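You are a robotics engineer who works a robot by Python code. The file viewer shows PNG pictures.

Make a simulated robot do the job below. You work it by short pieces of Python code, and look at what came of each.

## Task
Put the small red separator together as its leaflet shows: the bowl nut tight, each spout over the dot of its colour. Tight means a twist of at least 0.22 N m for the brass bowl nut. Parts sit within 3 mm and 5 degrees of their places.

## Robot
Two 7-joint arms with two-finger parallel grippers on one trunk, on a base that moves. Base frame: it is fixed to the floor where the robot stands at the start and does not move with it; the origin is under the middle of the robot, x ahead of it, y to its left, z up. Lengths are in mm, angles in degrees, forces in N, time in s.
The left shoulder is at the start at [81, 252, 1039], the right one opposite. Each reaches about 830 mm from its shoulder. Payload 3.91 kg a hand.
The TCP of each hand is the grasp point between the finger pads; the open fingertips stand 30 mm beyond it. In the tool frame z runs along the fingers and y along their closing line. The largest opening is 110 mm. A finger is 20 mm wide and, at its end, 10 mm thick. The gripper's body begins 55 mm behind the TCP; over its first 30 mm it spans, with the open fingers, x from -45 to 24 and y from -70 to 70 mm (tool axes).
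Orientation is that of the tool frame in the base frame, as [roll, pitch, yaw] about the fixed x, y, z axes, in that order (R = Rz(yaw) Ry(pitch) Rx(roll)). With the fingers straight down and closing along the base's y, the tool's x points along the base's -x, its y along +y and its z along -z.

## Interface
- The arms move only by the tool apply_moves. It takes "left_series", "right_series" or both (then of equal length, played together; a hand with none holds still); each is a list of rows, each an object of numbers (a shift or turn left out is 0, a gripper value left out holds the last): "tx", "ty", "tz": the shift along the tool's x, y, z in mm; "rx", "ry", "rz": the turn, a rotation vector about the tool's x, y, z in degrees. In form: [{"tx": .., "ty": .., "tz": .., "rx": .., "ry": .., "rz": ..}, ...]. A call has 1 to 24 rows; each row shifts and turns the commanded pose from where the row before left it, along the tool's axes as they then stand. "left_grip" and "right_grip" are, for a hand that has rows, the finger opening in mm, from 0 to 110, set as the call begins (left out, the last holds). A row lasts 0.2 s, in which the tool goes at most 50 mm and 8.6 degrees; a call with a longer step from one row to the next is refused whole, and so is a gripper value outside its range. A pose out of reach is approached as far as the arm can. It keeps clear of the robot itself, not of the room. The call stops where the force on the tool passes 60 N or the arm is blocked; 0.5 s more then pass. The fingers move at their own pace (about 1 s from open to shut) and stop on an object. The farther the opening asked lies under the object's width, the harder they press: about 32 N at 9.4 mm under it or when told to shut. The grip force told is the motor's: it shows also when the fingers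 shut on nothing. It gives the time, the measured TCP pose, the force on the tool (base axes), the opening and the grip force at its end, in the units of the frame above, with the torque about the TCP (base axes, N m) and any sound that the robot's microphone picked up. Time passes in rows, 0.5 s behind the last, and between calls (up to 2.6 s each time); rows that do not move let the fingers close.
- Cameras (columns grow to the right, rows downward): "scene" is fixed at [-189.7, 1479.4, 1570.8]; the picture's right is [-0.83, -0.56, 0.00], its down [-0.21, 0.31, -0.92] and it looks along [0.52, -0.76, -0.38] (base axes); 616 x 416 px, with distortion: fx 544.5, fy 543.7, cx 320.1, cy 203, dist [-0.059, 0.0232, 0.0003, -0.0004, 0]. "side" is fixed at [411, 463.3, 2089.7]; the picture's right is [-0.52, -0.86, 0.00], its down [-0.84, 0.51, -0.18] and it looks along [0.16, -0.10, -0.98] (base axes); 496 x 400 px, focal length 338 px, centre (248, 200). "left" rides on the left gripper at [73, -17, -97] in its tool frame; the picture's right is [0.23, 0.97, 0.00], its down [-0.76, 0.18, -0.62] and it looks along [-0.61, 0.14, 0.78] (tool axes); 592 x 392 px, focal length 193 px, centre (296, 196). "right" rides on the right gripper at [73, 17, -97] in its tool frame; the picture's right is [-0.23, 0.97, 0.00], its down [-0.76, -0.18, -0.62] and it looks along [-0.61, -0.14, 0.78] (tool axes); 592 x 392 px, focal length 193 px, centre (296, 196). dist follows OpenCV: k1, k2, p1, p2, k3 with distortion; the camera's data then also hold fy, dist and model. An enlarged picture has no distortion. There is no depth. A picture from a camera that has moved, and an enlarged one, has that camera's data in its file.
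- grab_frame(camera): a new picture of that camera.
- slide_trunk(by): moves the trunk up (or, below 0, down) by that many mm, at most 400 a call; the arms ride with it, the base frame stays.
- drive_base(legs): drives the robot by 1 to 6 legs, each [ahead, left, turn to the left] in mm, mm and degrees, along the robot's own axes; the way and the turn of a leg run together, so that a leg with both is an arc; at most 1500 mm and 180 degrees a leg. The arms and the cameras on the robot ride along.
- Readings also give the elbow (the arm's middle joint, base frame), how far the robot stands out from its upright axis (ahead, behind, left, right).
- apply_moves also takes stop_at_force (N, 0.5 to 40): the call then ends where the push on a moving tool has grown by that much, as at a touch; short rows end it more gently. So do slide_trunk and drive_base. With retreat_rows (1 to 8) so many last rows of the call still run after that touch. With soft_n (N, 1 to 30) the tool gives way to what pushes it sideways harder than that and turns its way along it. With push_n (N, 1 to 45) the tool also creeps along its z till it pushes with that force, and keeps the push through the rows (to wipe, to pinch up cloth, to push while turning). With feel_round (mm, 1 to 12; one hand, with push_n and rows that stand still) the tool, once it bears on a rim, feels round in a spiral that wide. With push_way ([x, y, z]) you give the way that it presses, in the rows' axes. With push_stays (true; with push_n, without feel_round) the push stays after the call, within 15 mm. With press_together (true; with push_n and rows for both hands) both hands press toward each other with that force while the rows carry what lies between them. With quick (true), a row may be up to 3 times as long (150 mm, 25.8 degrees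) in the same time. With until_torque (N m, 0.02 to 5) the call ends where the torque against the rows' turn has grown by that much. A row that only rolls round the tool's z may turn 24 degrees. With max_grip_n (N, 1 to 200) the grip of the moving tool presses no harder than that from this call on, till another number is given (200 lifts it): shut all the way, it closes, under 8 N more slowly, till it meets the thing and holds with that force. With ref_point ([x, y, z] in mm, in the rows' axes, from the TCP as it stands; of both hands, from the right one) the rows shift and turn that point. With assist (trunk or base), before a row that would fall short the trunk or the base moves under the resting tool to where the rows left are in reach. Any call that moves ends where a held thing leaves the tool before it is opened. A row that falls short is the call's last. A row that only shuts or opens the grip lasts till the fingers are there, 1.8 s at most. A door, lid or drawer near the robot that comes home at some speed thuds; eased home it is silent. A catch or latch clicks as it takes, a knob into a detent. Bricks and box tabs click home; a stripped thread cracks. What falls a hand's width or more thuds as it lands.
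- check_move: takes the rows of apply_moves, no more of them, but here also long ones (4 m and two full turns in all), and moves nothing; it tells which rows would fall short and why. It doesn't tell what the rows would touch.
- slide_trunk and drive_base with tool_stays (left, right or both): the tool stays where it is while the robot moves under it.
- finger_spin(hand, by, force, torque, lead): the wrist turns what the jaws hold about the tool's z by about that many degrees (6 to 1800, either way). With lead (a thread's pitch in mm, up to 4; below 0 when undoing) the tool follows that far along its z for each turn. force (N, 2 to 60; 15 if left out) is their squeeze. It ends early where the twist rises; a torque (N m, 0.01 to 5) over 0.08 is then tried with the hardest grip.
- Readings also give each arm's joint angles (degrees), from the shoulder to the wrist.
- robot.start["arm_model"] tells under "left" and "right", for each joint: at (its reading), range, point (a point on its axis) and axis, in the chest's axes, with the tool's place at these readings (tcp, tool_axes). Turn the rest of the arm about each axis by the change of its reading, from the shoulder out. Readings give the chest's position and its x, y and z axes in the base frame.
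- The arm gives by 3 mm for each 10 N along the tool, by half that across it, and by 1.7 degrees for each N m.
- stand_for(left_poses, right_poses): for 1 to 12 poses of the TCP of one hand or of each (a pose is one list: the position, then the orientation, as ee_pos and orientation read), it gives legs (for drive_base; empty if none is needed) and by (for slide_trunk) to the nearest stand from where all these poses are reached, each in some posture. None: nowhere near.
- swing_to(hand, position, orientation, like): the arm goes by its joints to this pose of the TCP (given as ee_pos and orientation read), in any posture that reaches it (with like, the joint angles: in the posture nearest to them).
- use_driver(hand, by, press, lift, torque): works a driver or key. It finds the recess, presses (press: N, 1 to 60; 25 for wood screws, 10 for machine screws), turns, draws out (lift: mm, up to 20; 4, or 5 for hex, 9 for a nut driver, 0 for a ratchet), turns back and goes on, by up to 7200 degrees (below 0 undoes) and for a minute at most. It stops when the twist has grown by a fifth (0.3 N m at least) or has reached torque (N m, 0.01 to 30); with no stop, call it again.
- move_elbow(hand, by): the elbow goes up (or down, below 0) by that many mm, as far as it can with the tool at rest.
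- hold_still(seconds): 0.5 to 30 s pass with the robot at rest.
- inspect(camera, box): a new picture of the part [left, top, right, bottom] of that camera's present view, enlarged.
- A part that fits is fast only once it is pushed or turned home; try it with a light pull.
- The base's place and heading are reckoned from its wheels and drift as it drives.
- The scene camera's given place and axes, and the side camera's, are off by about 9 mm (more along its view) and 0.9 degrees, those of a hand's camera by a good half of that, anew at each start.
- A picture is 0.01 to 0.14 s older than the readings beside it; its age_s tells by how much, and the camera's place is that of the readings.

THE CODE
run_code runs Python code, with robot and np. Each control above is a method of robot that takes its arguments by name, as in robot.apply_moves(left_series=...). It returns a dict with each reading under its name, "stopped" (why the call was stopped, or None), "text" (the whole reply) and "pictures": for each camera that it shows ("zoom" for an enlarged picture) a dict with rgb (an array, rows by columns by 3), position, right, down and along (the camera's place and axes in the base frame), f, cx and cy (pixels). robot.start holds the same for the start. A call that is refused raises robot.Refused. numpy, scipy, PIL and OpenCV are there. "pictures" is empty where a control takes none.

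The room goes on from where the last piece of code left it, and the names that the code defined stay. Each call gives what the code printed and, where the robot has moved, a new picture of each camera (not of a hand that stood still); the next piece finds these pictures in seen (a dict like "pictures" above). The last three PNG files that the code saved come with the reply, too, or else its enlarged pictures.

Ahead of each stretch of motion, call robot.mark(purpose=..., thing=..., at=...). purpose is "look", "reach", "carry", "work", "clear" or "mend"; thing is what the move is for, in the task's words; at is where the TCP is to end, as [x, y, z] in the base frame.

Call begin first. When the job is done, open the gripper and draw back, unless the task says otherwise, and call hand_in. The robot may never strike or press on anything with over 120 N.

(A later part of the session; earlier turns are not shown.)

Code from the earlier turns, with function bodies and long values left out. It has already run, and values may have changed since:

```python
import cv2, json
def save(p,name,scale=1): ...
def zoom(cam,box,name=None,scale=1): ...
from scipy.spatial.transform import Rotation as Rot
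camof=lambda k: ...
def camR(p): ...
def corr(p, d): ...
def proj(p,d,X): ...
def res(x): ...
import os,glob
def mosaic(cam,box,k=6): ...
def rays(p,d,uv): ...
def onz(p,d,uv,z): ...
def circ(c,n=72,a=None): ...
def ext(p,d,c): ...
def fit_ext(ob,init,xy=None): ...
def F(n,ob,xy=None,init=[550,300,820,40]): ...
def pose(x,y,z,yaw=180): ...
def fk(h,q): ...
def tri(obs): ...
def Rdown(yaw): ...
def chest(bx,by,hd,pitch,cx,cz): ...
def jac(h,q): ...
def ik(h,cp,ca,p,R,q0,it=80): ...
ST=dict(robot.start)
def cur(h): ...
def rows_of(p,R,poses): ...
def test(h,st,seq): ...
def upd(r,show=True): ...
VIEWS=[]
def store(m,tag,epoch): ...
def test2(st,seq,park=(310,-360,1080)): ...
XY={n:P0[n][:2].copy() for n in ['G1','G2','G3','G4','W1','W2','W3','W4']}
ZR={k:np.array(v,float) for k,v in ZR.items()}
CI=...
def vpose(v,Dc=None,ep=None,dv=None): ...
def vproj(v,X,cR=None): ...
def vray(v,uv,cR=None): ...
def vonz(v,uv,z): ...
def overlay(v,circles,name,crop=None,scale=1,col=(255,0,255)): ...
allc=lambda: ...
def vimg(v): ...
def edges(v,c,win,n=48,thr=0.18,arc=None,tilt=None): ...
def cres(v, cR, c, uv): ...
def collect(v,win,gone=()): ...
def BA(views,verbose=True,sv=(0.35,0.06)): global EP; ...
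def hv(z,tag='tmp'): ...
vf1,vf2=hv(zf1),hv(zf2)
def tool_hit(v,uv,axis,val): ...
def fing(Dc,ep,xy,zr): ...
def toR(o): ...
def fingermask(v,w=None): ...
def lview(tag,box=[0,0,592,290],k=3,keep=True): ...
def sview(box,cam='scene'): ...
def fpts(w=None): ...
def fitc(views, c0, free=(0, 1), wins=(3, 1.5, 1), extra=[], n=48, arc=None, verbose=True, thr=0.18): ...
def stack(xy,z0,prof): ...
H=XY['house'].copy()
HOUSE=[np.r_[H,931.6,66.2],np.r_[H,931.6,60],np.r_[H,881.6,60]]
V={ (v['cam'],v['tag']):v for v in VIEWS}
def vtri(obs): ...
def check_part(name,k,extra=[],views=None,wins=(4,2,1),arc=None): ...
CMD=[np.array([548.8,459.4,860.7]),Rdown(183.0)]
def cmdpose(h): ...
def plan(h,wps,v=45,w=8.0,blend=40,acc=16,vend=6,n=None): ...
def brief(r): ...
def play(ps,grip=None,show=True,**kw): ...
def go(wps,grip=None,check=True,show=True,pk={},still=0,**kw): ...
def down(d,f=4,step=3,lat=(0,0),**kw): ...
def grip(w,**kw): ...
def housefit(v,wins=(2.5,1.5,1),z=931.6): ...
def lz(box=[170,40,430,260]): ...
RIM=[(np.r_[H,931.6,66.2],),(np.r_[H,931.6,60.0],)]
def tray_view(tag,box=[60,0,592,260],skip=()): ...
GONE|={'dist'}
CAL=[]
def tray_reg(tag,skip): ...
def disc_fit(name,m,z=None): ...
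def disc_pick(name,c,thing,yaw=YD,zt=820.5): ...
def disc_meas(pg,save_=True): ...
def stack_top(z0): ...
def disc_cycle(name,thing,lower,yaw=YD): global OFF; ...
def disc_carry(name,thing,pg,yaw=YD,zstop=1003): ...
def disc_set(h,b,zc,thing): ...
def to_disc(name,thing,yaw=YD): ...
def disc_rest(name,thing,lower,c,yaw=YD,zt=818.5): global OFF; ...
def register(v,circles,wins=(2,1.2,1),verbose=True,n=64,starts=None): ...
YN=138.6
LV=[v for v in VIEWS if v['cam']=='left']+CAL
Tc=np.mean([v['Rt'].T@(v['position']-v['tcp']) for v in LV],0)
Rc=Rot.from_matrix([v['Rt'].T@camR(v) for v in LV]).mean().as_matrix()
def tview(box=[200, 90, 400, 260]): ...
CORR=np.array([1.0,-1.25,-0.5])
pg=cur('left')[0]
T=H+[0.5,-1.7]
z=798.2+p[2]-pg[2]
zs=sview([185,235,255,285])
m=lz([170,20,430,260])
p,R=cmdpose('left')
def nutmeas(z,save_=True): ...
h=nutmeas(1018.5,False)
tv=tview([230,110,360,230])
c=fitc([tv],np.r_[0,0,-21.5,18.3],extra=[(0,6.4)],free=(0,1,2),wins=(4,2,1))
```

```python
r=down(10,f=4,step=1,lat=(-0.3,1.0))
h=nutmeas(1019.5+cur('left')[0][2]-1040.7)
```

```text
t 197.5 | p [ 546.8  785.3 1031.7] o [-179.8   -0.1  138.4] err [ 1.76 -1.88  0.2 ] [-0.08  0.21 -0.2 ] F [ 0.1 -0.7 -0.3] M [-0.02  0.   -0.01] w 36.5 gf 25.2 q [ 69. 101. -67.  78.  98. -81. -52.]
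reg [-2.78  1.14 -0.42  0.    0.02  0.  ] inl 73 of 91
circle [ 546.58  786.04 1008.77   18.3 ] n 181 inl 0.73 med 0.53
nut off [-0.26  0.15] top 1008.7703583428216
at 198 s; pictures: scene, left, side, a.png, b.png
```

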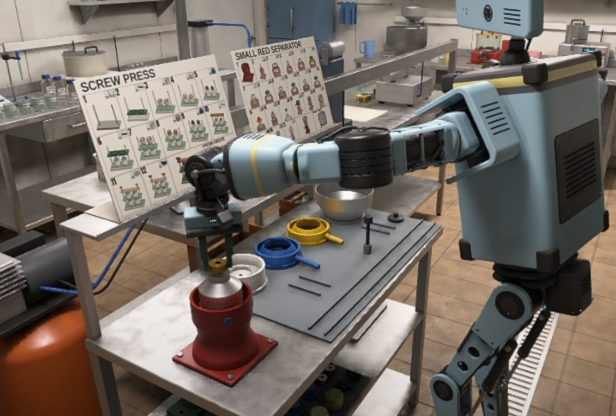

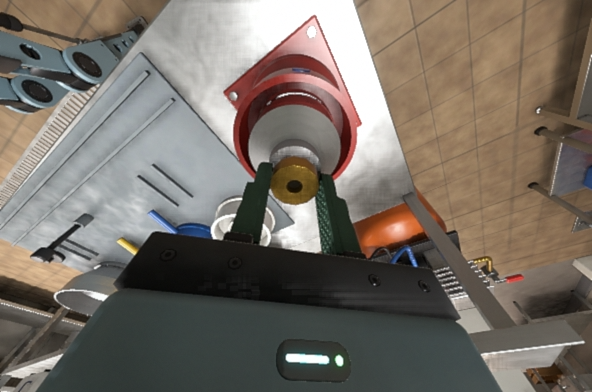

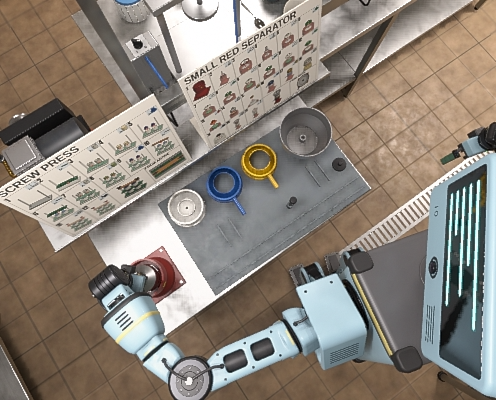

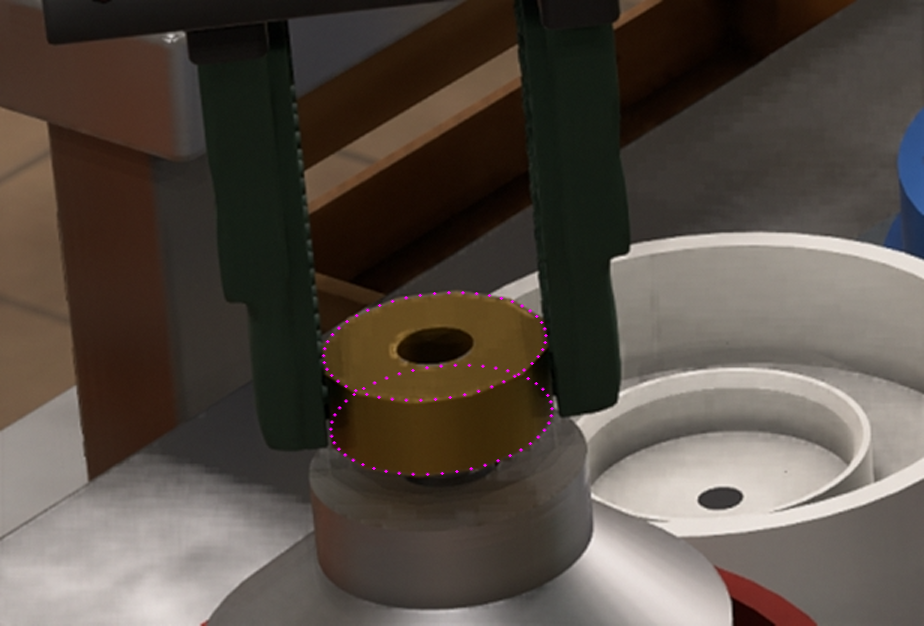

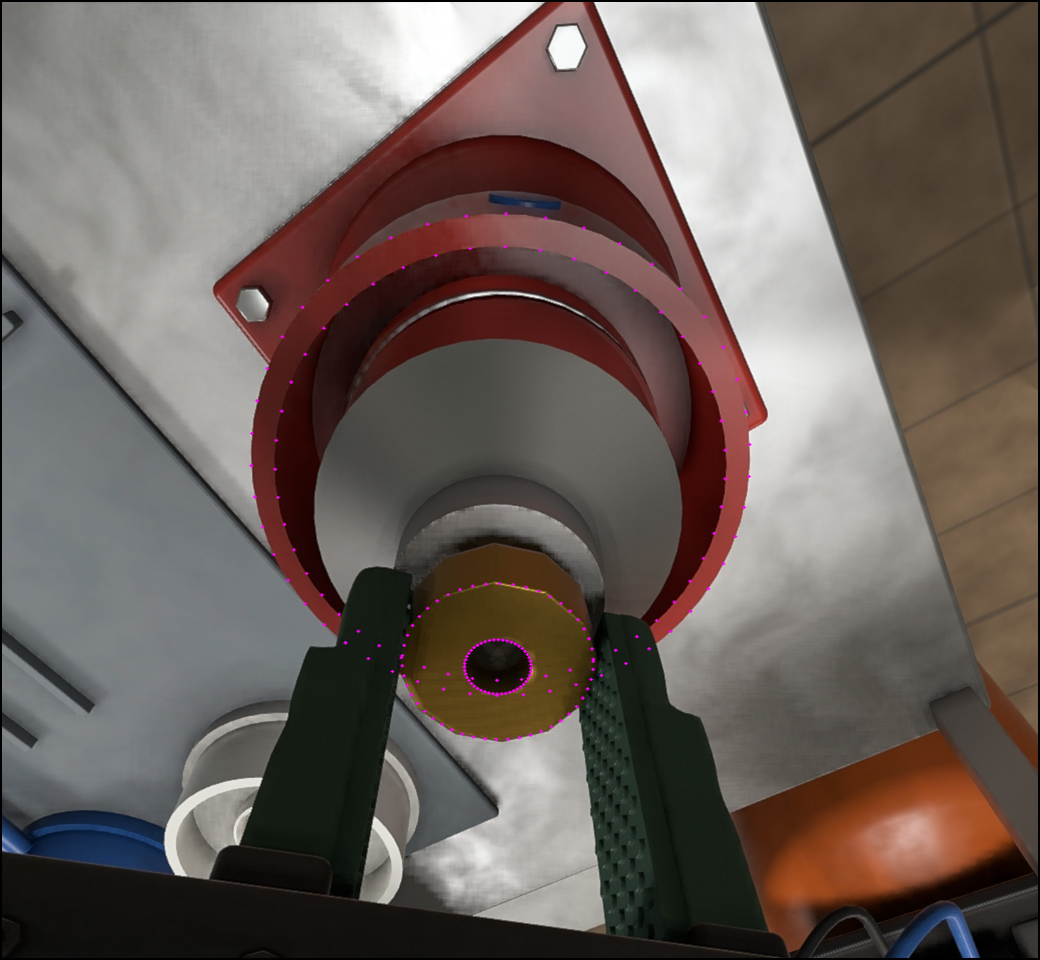

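```python
r=down(9,f=4,step=1)
h=nutmeas(1008.8+cur('left')[0][2]-1031.7)
os.remove('b.png')
```

```text
t 198.4 | p [ 545.1  785.7 1029.9] o [-179.8   -0.1  138.4] err [ 0.06 -1.48 -0.  ] [-0.08  0.21 -0.2 ] F [ 0.5 -1.4 -1.5] M [ 0.01 -0.04  0.01] w 36.5 gf 25.4 q [ 69. 101. -67.  78.  98. -81. -52.]
    {'stopped in row 2 (left hand)': "the force on the tool changed by as much as was asked; the commanded pose now lies on the row's line, as far along as the tool got"}
reg [-1.91  0.98  0.67  0.01  0.04  0.  ] inl 80 of 90
circle [ 546.56  785.87 1007.75   18.3 ] n 182 inl 0.76 med 0.52
nut off [-0.28 -0.02] top 1007.7544469677902
at 198 s; pictures: scene, side, a.png
```

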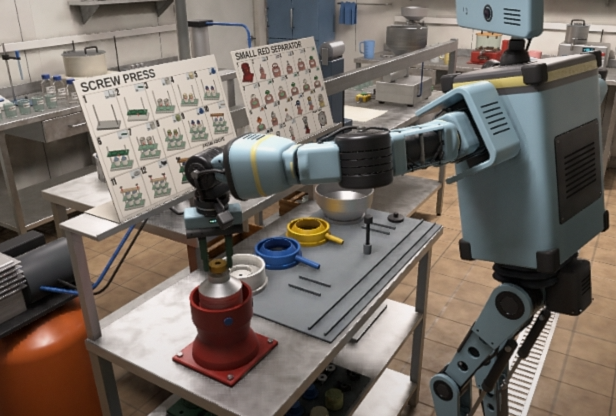

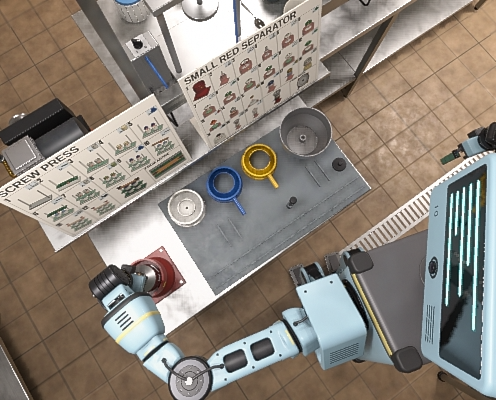

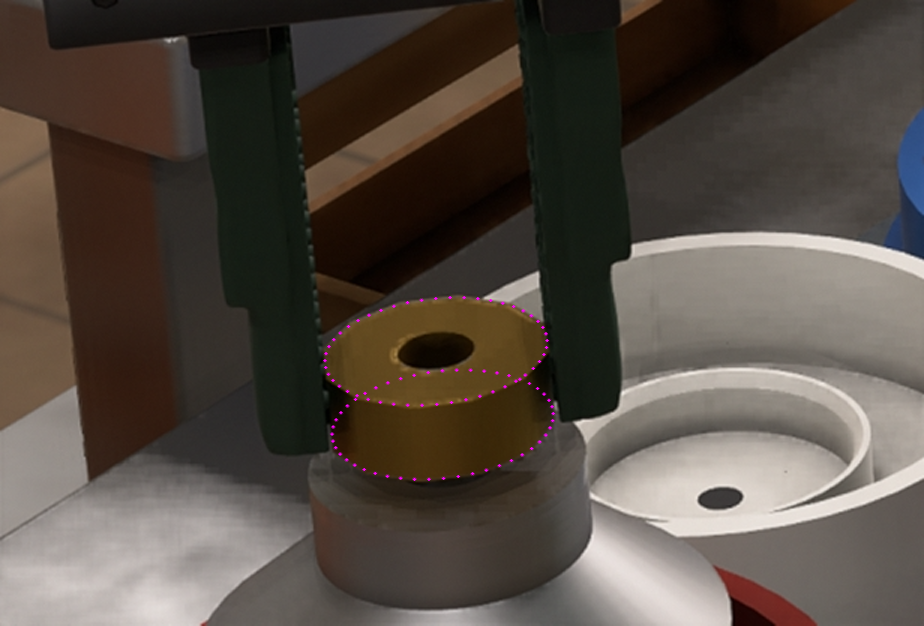

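```python
robot.mark(purpose='work',thing='brass bowl nut',at=[H[0],H[1],1023])
p0,R0=cmdpose('left'); off=np.array([-1.45,0.1,0]); ax=p0+R0@off
ps=[]
for a in np.linspace(0,90,12)[1:]:
    R=R0@Rot.from_euler('z',a,degrees=True).as_matrix(); ps.append((ax-R@off,R))
r=play(ps,push_n=5,until_torque=0.25)
print(r['text'])
h=nutmeas(1007.3)
```

```text
t 201.1 | p [ 546.3  786.2 1029.1] o [-179.9    0.1   48.5] err [-0.78 -1.25 -0.8 ] [-0.01  0.14 -0.1 ] F [-2.4 -1.9  3.7] M [-0.03  0.11  0.02] w 36.5 gf 24.9 q [  68.  101.  -66.   78.   98.  -80. -142.]
t: 201.1
left_ee_pos: [546.3, 786.2, 1029.1]
left_orientation: [-179.9, 0.1, 48.5]
left_wrist_force: [-2.4, -1.9, 3.7]
left_moment: [-0.03, 0.11, 0.02]
left_grip_width: 36.5
left_grip_force: 24.9
left_joint angles: [67.6, 100.6, -66.5, 77.7, 98.5, -80.4, -142.3]
left_elbow: [253.0, 702.1, 1265.9]
right_ee_pos: [353.6, -296.1, 1082.0]
right_orientation: [179.8, 0.0, 168.8]
right_wrist_force: [0.0, 1.0, -0.9]
right_moment: [0.01, 0.02, 0.02]
right_grip_width: 109.9
right_grip_force: 0.2
right_joint angles: [117.1, 86.2, -97.2, 134.8, -84.2, 94.2, -131.6]
right_elbow: [93.1, -457.1, 1246.7]
left joints allow a turn about the tool's z of: [30.0, -310.0]
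trunk travel left (down, up): [-490.0, 24.0]
robot x, y, heading: [132.9, 127.4, -11.4]
stands out: [351.0, 280.0, 823.0, 651.0]
chest position: [139.5, 126.9, 1242.0]
chest axes: [[0.9549, -0.1947, -0.2243], [0.1999, 0.9798, 0.0005], [0.2197, -0.0453, 0.9745]]
reg [ 0.1   4.27 -0.37  0.    0.05  0.  ] inl 83 of 91
circle [ 546.57  786.14 1007.69   18.3 ] n 113 inl 0.75 med 0.39
nut off [-0.27  0.25] top 1007.6877511217917
at 201 s; pictures: scene, left, side, a.png, b.png
```

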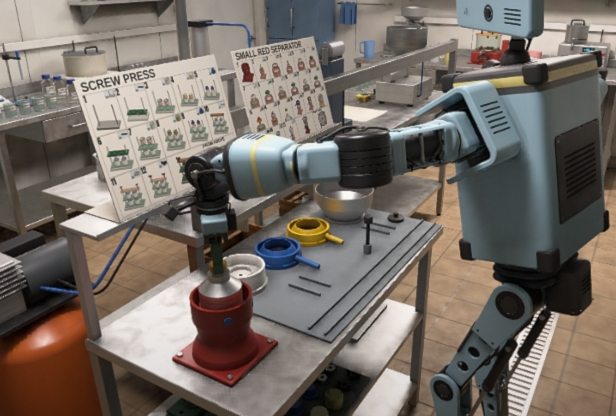

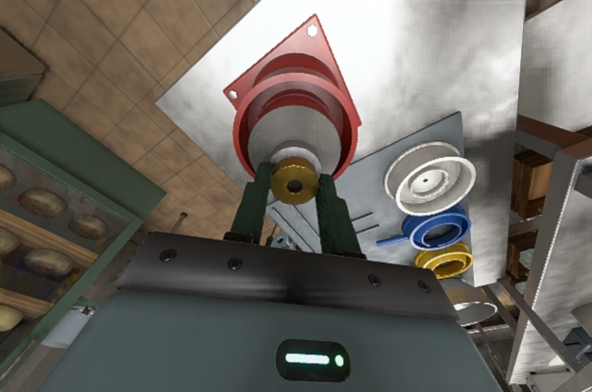

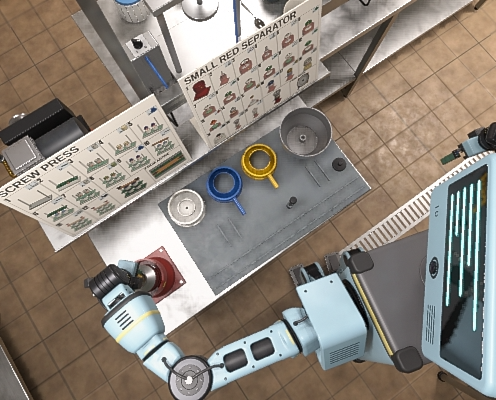

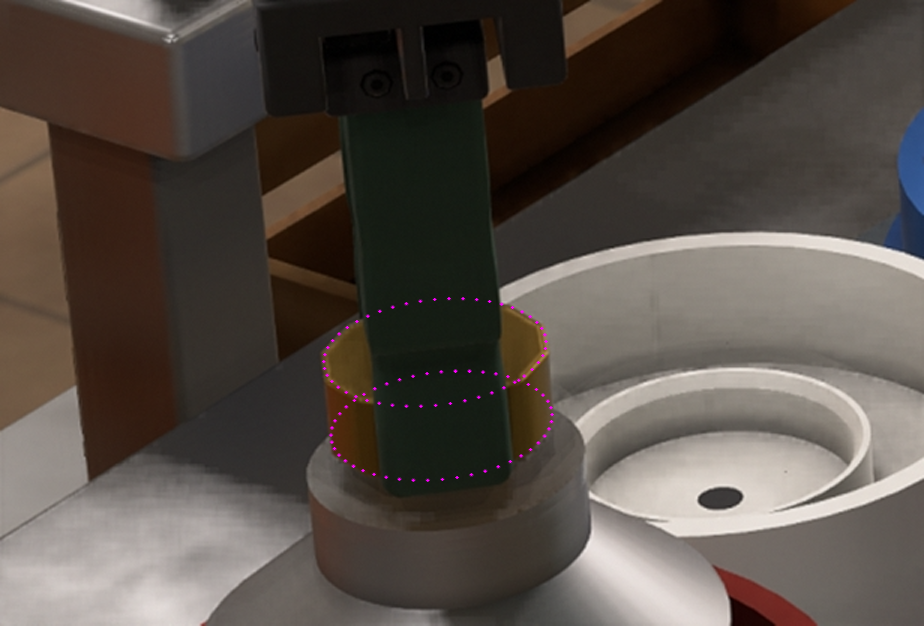

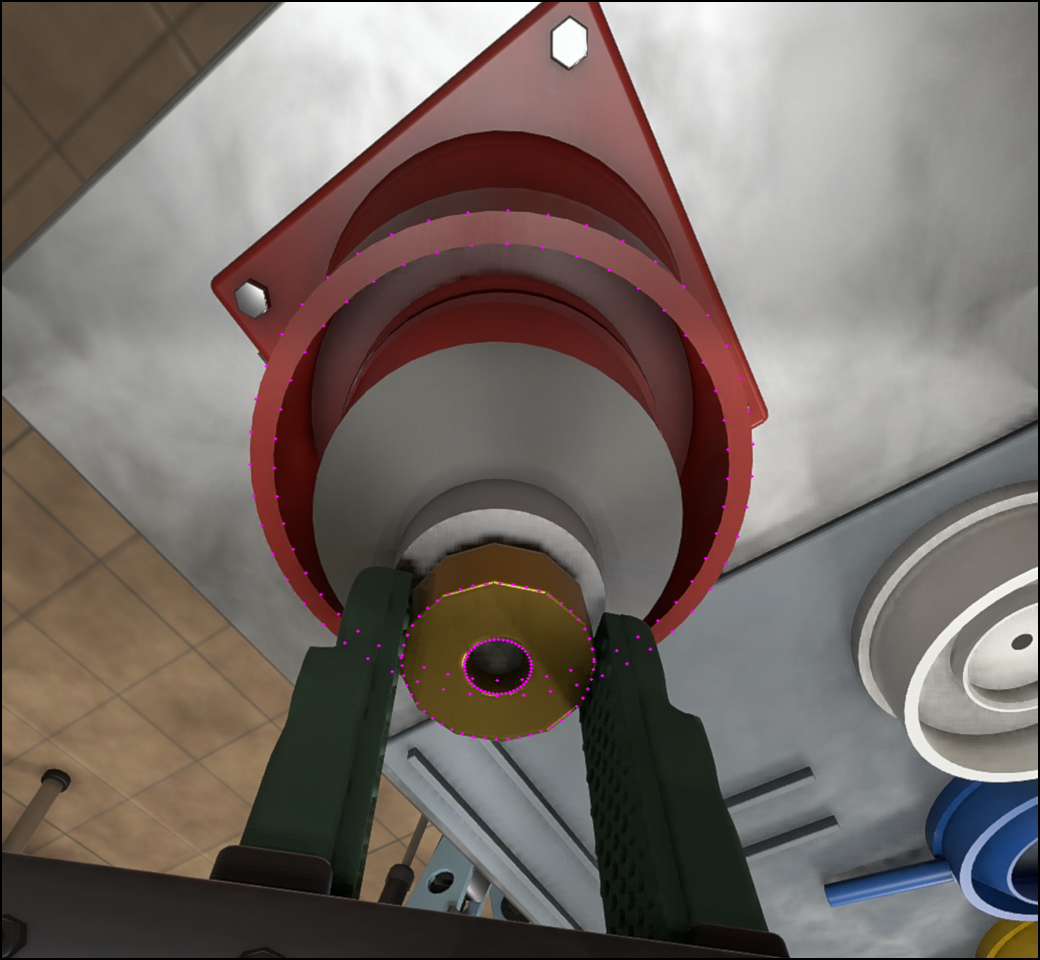

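```python
zs=sview([200,250,240,282])
p,R=cmdpose('left')
P=np.array([np.r_[H,0]+R@[x,-(18.25+y),0]+[0,0,z] for x in(-9.7,9.7) for y,z in((1,1000),(1,1010),(1,1020),(9,1000),(9,1010),(9,1020))])
overlay(zs,[P,np.r_[H,1007.6,18.7]],'a.png',scale=2)
```

```text
at 201 s; pictures: a.png
```

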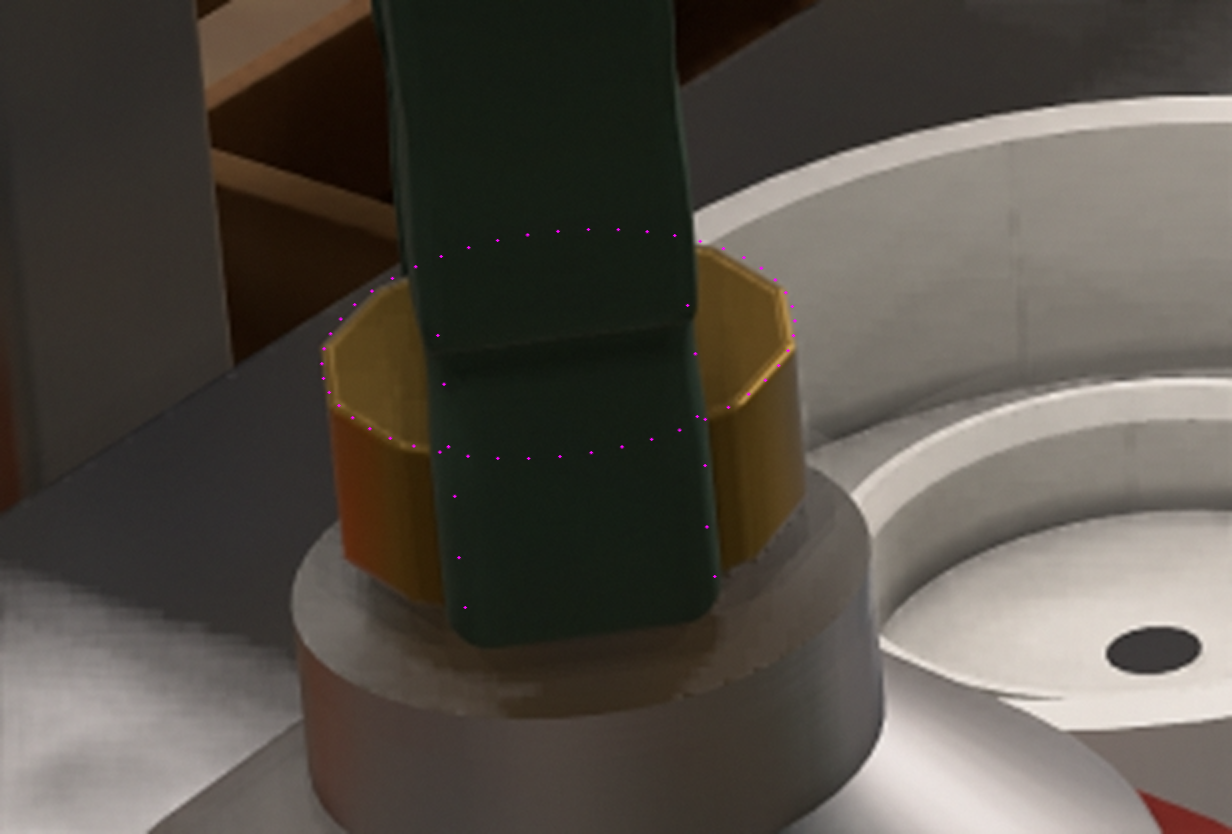

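```python
p,R=cmdpose('left')
r=play([(np.array([546.0,786.7,p[2]]),R)])
r=upd(robot.finger_spin(hand='left',by=1080,force=15,torque=0.3,lead=1.75),False); print(r['text'])
CMD[:]=[np.r_[546.0,786.7,cur('left')[0][2]],Rdown(ST['left_orientation'][2])]
h=nutmeas(1002.5)
```

```text
t 201.4 | p [ 545.8  785.9 1029.1] o [-179.9   -0.2   48.4] err [-0.2 -0.8 -0.8] [ 0.22 -0.06 -0.2 ] F [1.  0.1 1.9] M [0.06 0.   0.01] w 36.5 gf 25.7 q [  68.  101.  -67.   78.   98.  -80. -142.]
t: 259.9
left_ee_pos: [546.1, 783.8, 1024.8]
left_orientation: [-179.6, -0.6, 38.5]
left_wrist_force: [0.3, -0.2, 0.1]
left_mean force: [-0.12, -0.11, 0.05]
left_moment: [-0.03, -0.03, -0.03]
left_grip_width: 55.6
left_grip_force: 0.1
left_joint angles: [48.8, 103.1, -54.8, 78.8, 103.8, -74.2, -152.5]
left_elbow: [258.8, 698.6, 1291.3]
right_ee_pos: [353.9, -295.6, 1082.1]
right_orientation: [179.8, 0.0, 168.8]
right_wrist_force: [0.2, 0.4, -0.3]
right_mean force: [-0.01, 0.03, -0.09]
right_moment: [0.01, -0.01, 0.01]
right_grip_width: 109.9
right_grip_force: 0.0
right_joint angles: [117.2, 86.2, -97.2, 134.8, -84.2, 94.2, -131.6]
right_elbow: [93.1, -457.1, 1246.7]
trunk travel left (down, up): [-490.0, 24.0]
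robot x, y, heading: [132.9, 127.4, -11.4]
stands out: [351.0, 280.0, 817.0, 650.0]
chest position: [139.9, 127.4, 1242.0]
chest axes: [[0.9548, -0.1948, -0.2245], [0.1999, 0.9798, 0.0], [0.22, -0.0449, 0.9745]]
fingers rolled: 910.0
strokes: 6
reg [ 1.08  4.68 -1.74  0.03  0.01  0.  ] inl 79 of 92
circle [ 546.71  786.3  1003.68   18.3 ] n 135 inl 0.67 med 0.61
nut off [-0.13  0.41] top 1003.6805864589134
at 260 s; pictures: scene, left, side, a.png, b.png
```

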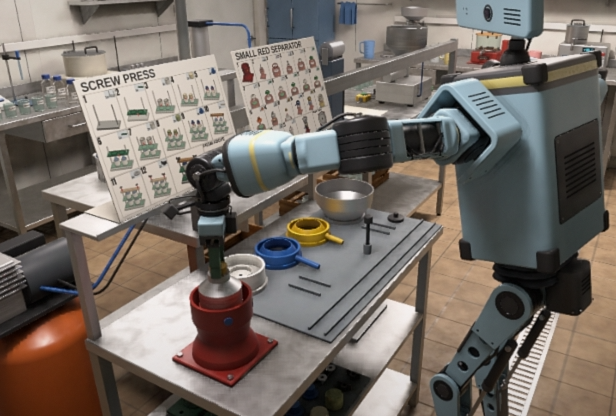

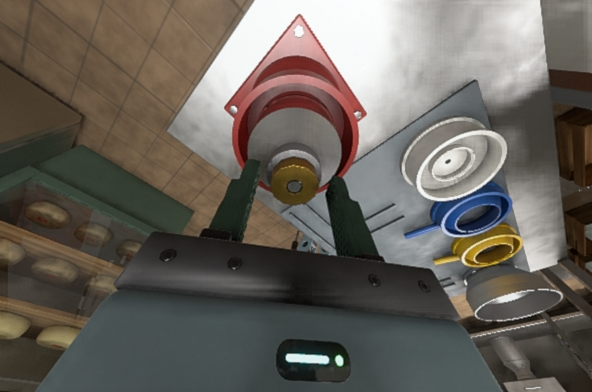

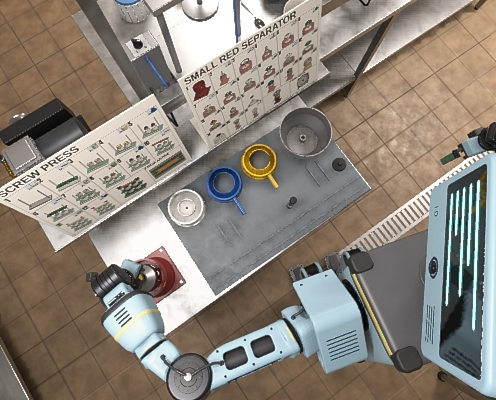

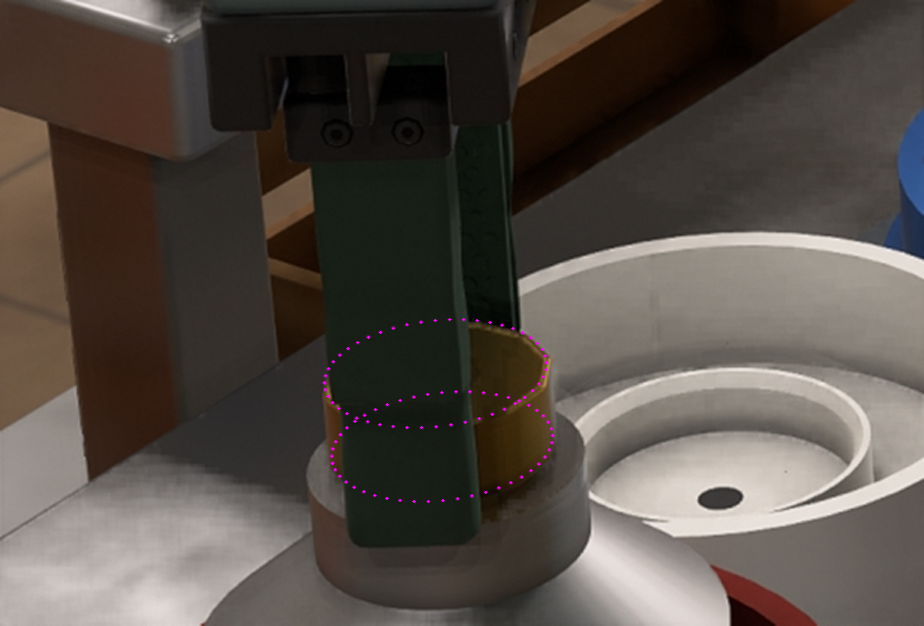

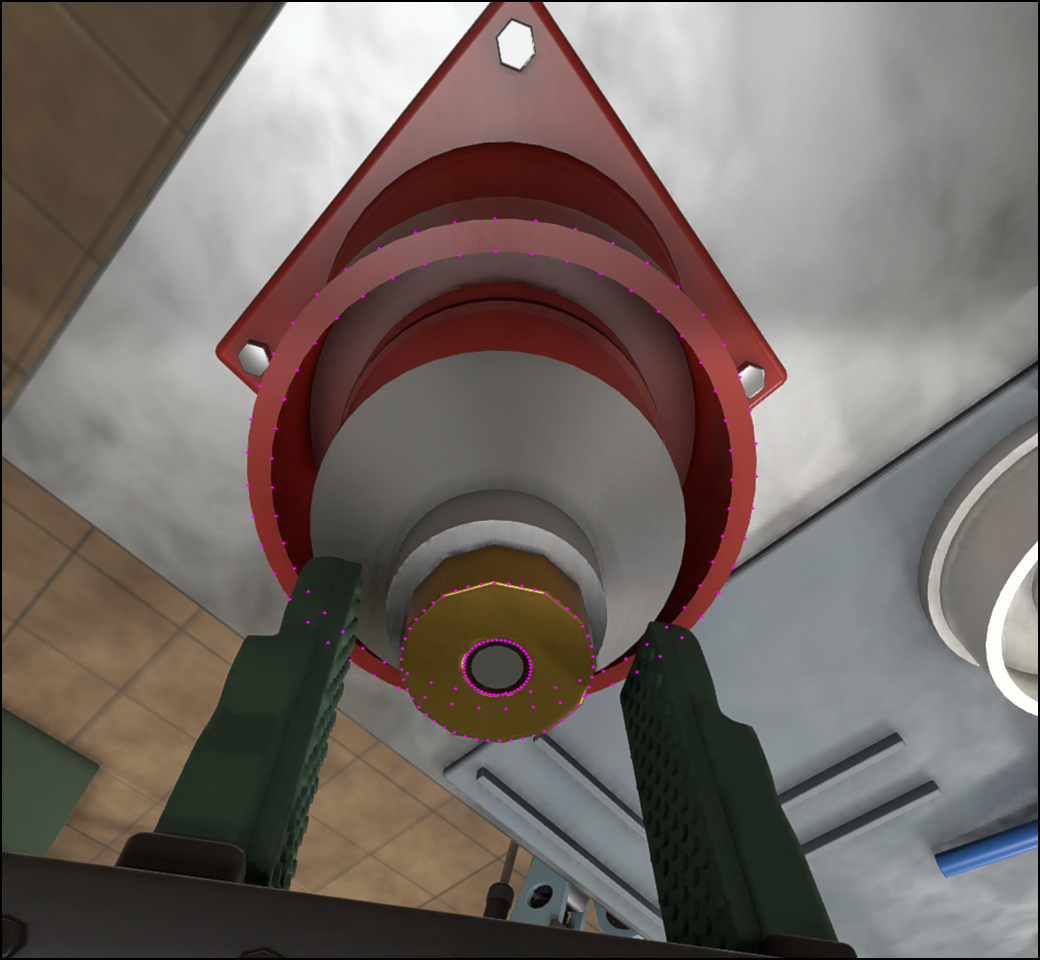

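```python
r=upd(robot.finger_spin(hand='left',by=900,force=15,torque=0.32,lead=1.75),False); print(r['text'])
CMD[:]=[np.r_[546.0,786.7,cur('left')[0][2]],Rdown(ST['left_orientation'][2])]
h=nutmeas(1000.8)
```

```text
t: 305.7
left_ee_pos: [547.4, 784.2, 1022.3]
left_orientation: [179.8, -0.8, 149.4]
left_wrist_force: [0.2, 0.2, 1.0]
left_mean force: [0.07, 0.2, 0.1]
left_moment: [0.01, 0.02, -0.01]
left_grip_width: 55.5
left_grip_force: 0.0
left_joint angles: [42.1, 103.8, -50.6, 78.4, 106.0, -73.0, -42.2]
left_elbow: [264.7, 692.5, 1294.4]
right_ee_pos: [353.9, -295.6, 1082.1]
right_orientation: [179.8, 0.0, 168.8]
right_wrist_force: [0.4, -0.7, 0.5]
right_mean force: [-0.07, -0.24, 0.01]
right_moment: [0.0, -0.01, 0.01]
right_grip_width: 109.9
right_grip_force: 0.1
right_joint angles: [117.2, 86.2, -97.2, 134.8, -84.2, 94.2, -131.6]
right_elbow: [93.1, -457.1, 1246.7]
trunk travel left (down, up): [-490.0, 24.0]
robot x, y, heading: [132.9, 127.4, -11.4]
stands out: [351.0, 280.0, 785.0, 650.0]
chest position: [139.9, 127.4, 1242.0]
chest axes: [[0.9548, -0.1948, -0.2245], [0.1999, 0.9798, 0.0], [0.22, -0.0449, 0.9745]]
fingers rolled: 489.0
strokes: 5
stopped: the twist at the wrist rose to the torque asked for
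reg [-0.36  2.   -0.08 -0.01  0.01 -0.  ] inl 74 of 88
circle [ 547.09  785.78 1000.84   18.3 ] n 173 inl 0.59 med 0.64
nut off [ 0.25 -0.1 ] top 1000.8383896889809
at 306 s; pictures: scene, left, side, a.png, b.png
```

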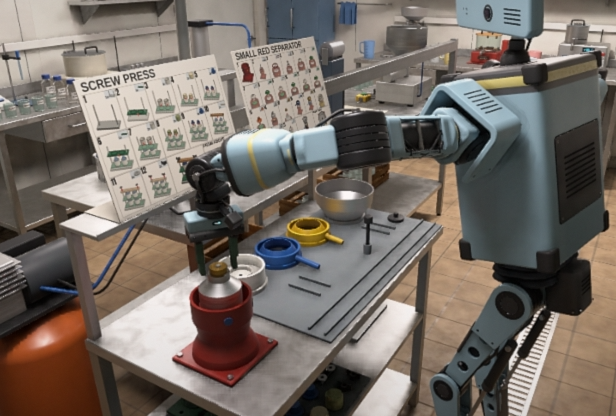

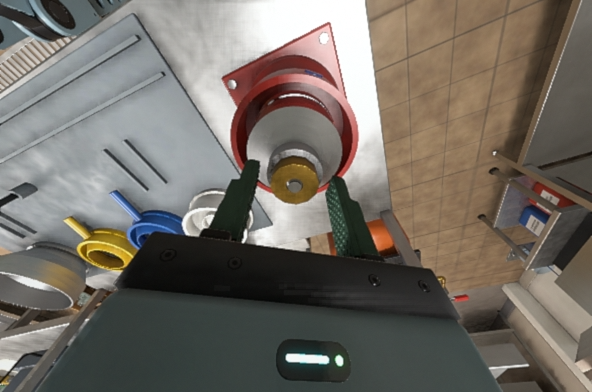

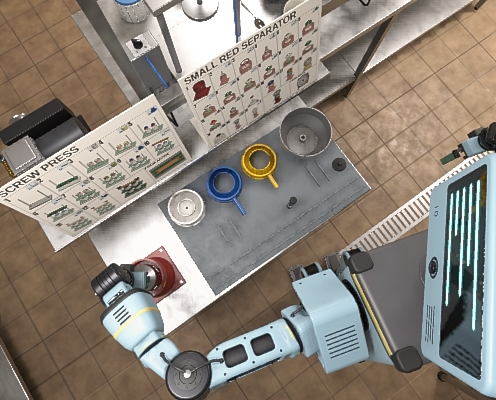

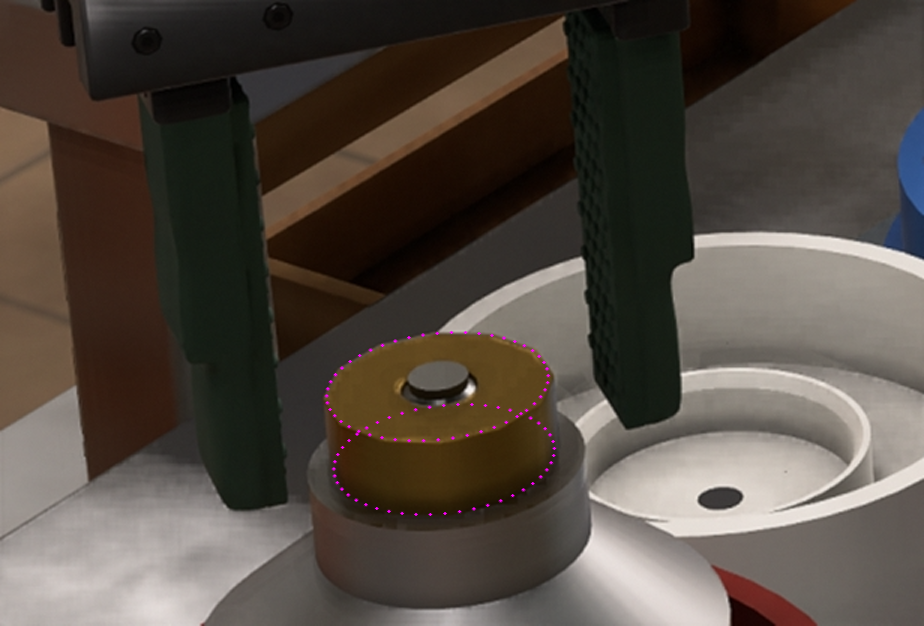

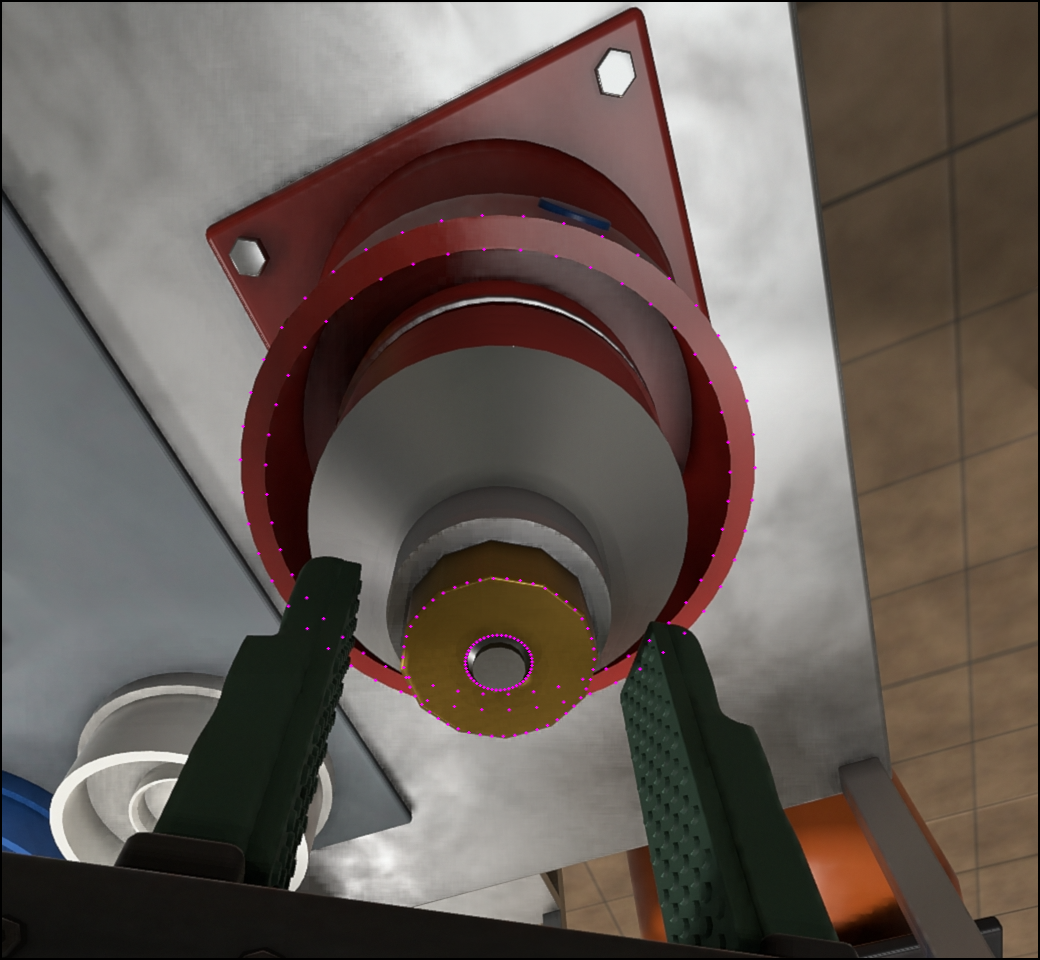

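```python
p,R=cur('left'); CMD[:]=[p-[0.3,-1.3,0],Rot.from_rotvec([0.15,-0.25,0],degrees=True).as_matrix()@R]
def oncyl(v,uv,c,r):
    o,w=vray(v,uv); w=w[0]; d=o[:2]-c; a=w[:2]@w[:2]; b=2*d@w[:2]; cc=d@d-r*r; t=(-b-np.sqrt(b*b-4*a*cc))/(2*a); P=o+t*w
    return np.degrees(np.arctan2(P[1]-c[1],P[0]-c[0]))%360,P[2]
print('blue',oncyl(V['scene','start'],(408,913),H,68))
print('yellow',oncyl(V['left','overbase'],(1510,500),H,68),oncyl(V['left','up'],(1338,557),H,68),oncyl(V['left','drv'],(1632,360),H,68),oncyl(V['side','start'],(327,1135),H,68))
az=lambda P,c:np.degrees(np.arctan2(P[...,1]-c[1],P[...,0]-c[0]))%360
print('blue edges',az(vonz(m if False else lz([170,20,430,260]),[(540,207),(608,226)],912),H))
for n,o in dict(blue=[(V['scene','start'],(955,580)),(V['side','start'],(807,717)),(V['left','drv'],(931,459)),(V['left','up'],(799,473))],yellow=[(V['side','start'],(1003,555)),(V['left','drv'],(679,495)),(V['left','up'],(578,459))]).items():
    P=vtri(o); print(n,'tip',P,'az',az(P,XY[n]),'len',np.linalg.norm(P[:2]-XY[n]))
vs=[V['scene','start'],V['side','start'],V['left','drv'],V['left','up']]
for r0 in (42,40.3):
    fitc(vs,np.r_[XY['blue'],827.8,r0],free=(2,3),wins=(1,.7))
mo=CAL[-3]; print(mo['tag'])
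Y=XY['yellow']; B=XY['blue']
overlay(V['side','start'],[np.r_[Y,z,r] for z,r in[(827.8,42),(822.3,60),(803,58)]],'a.png',crop=(770,280,1030,570),scale=3.5)
overlay(V['scene','start'],[np.r_[B,z,r] for z,r in[(827.8,42),(817.8,48),(807.8,54),(795.6,70.6),(784.6,70.6)]],'b.png',crop=(550,380,980,620),scale=3)
save(cv2.resize(mo['rgb'][380:780,1040:1590],None,fx=2.2,fy=2.2,interpolation=cv2.INTER_CUBIC),'c.png')
```

```text
blue (np.float64(145.85040644096404), np.float64(906.6656697891374))
yellow (np.float64(222.79743884709447), np.float64(907.1867087254286)) (np.float64(222.3567820926747), np.float64(906.505975595479)) (np.float64(222.4833267022755), np.float64(907.1373197388677)) (np.float64(222.6734999716063), np.float64(911.184661526534))
blue edges [155.18 140.79]
blue tip [578.23 377.11 797.69] az 183.16735140835695 len 142.8430250955361
yellow tip [605.28 212.48 795.17] az 183.35707401570943 len 125.14928254836228
circle [720.85 385.   828.55  42.17] n 158 inl 0.97 med 0.08
circle [720.85 385.   828.22  39.76] n 190 inl 0.98 med 0.22
overorange
at 306 s; pictures: a.png, b.png, c.png
```

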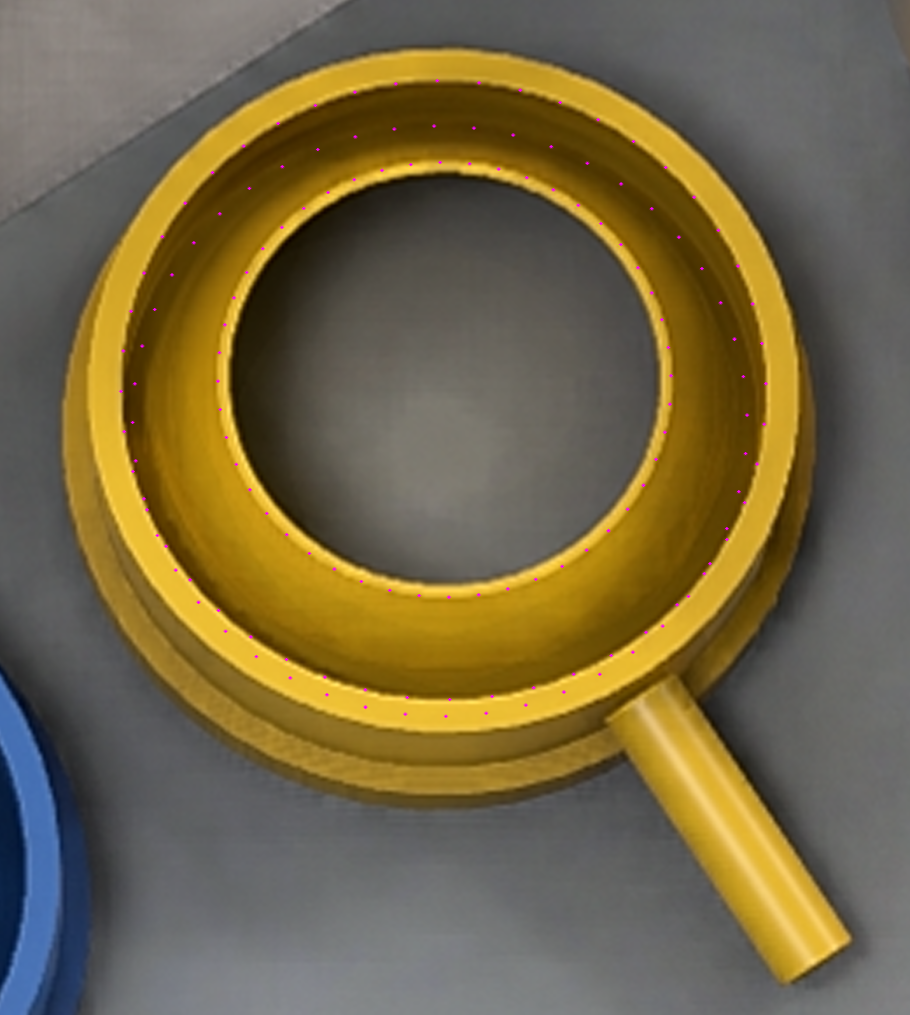

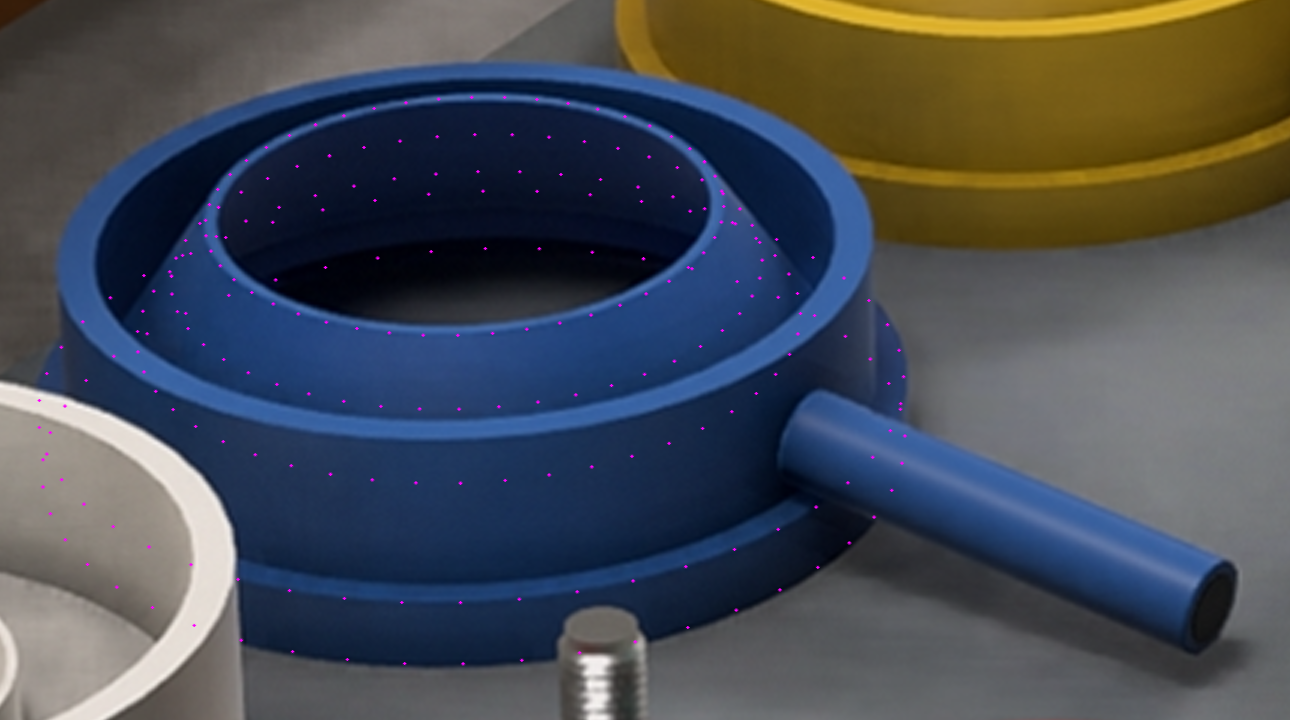

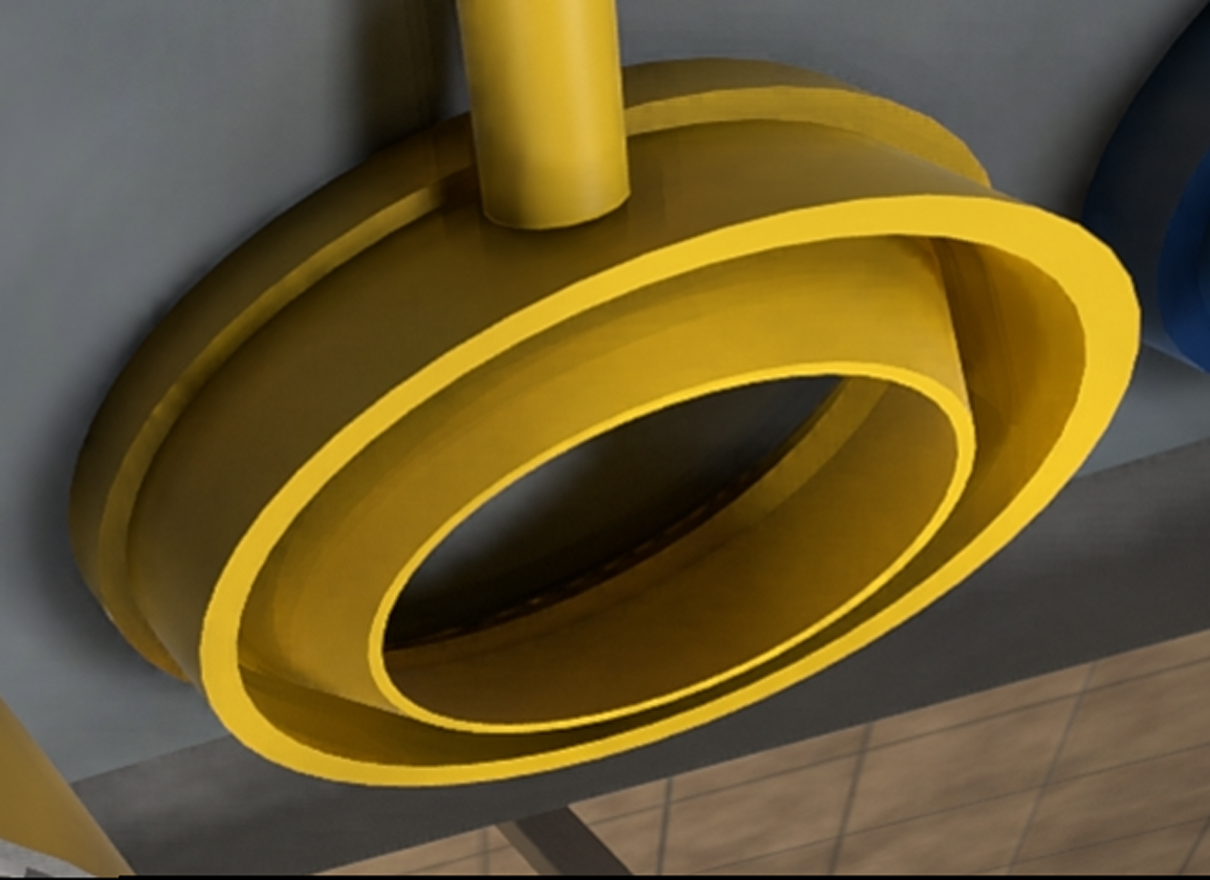

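```python
CORR=np.array([2.0,-1.25,-0.5])
un=lambda a:np.array([np.cos(np.radians(a)),np.sin(np.radians(a))])
AB=183.2; GB=B+83*un(AB)
p,R=cmdpose('left')
robot.mark(purpose='clear',thing='brass bowl nut',at=[H[0],H[1],1055])
robot.mark(purpose='reach',thing='blue spout',at=[GB[0],GB[1],824])
r=go([((p[0],p[1],1058),150,18),((570,670,1045),160,60),((GB[0]-5,GB[1]+25,945),AB,50),((GB[0],GB[1],868),AB)],grip=36,pk=dict(v=48),max_grip_n=200)
m=tray_reg('overblue',0); CAL.append(m)
c=fitc([m],np.r_[B,822.3,66.3],extra=[(0,59.85)],free=(0,1),wins=(4,2,1)); print(c[:2]-B)
tube=np.array([np.r_[B+r_*un(AB)+s*7.5*un(AB+90),805-(r_-66)*0.095] for r_ in range(70,145,8) for s in(1,-1)])
overlay(m,[np.r_[XY[n],ZR[k]] for n,k in CI if n not in GONE]+[tube],'a.png')
zs=sview([170,245,273,315]); save(zs,'b.png',1.5)
```

```text
t 308.9 | p [635.5 378.1 870.8] o [-180.    -0.3 -177.1] err [-2.48 -2.27  2.8 ] [-0.02  0.3  -0.3 ] F [ 0.2 -0.6  0.2] M [ 0.02 -0.01  0.03] w 35.8 gf 0.1 q [ 47.  50. -44.  98.  58. -93.  48.]
circle [721.41 386.26 822.3   66.3 ] n 22 inl 0.95 med 0.29
[0.56 1.26]
at 309 s; pictures: scene, left, side, a.png, b.png
```

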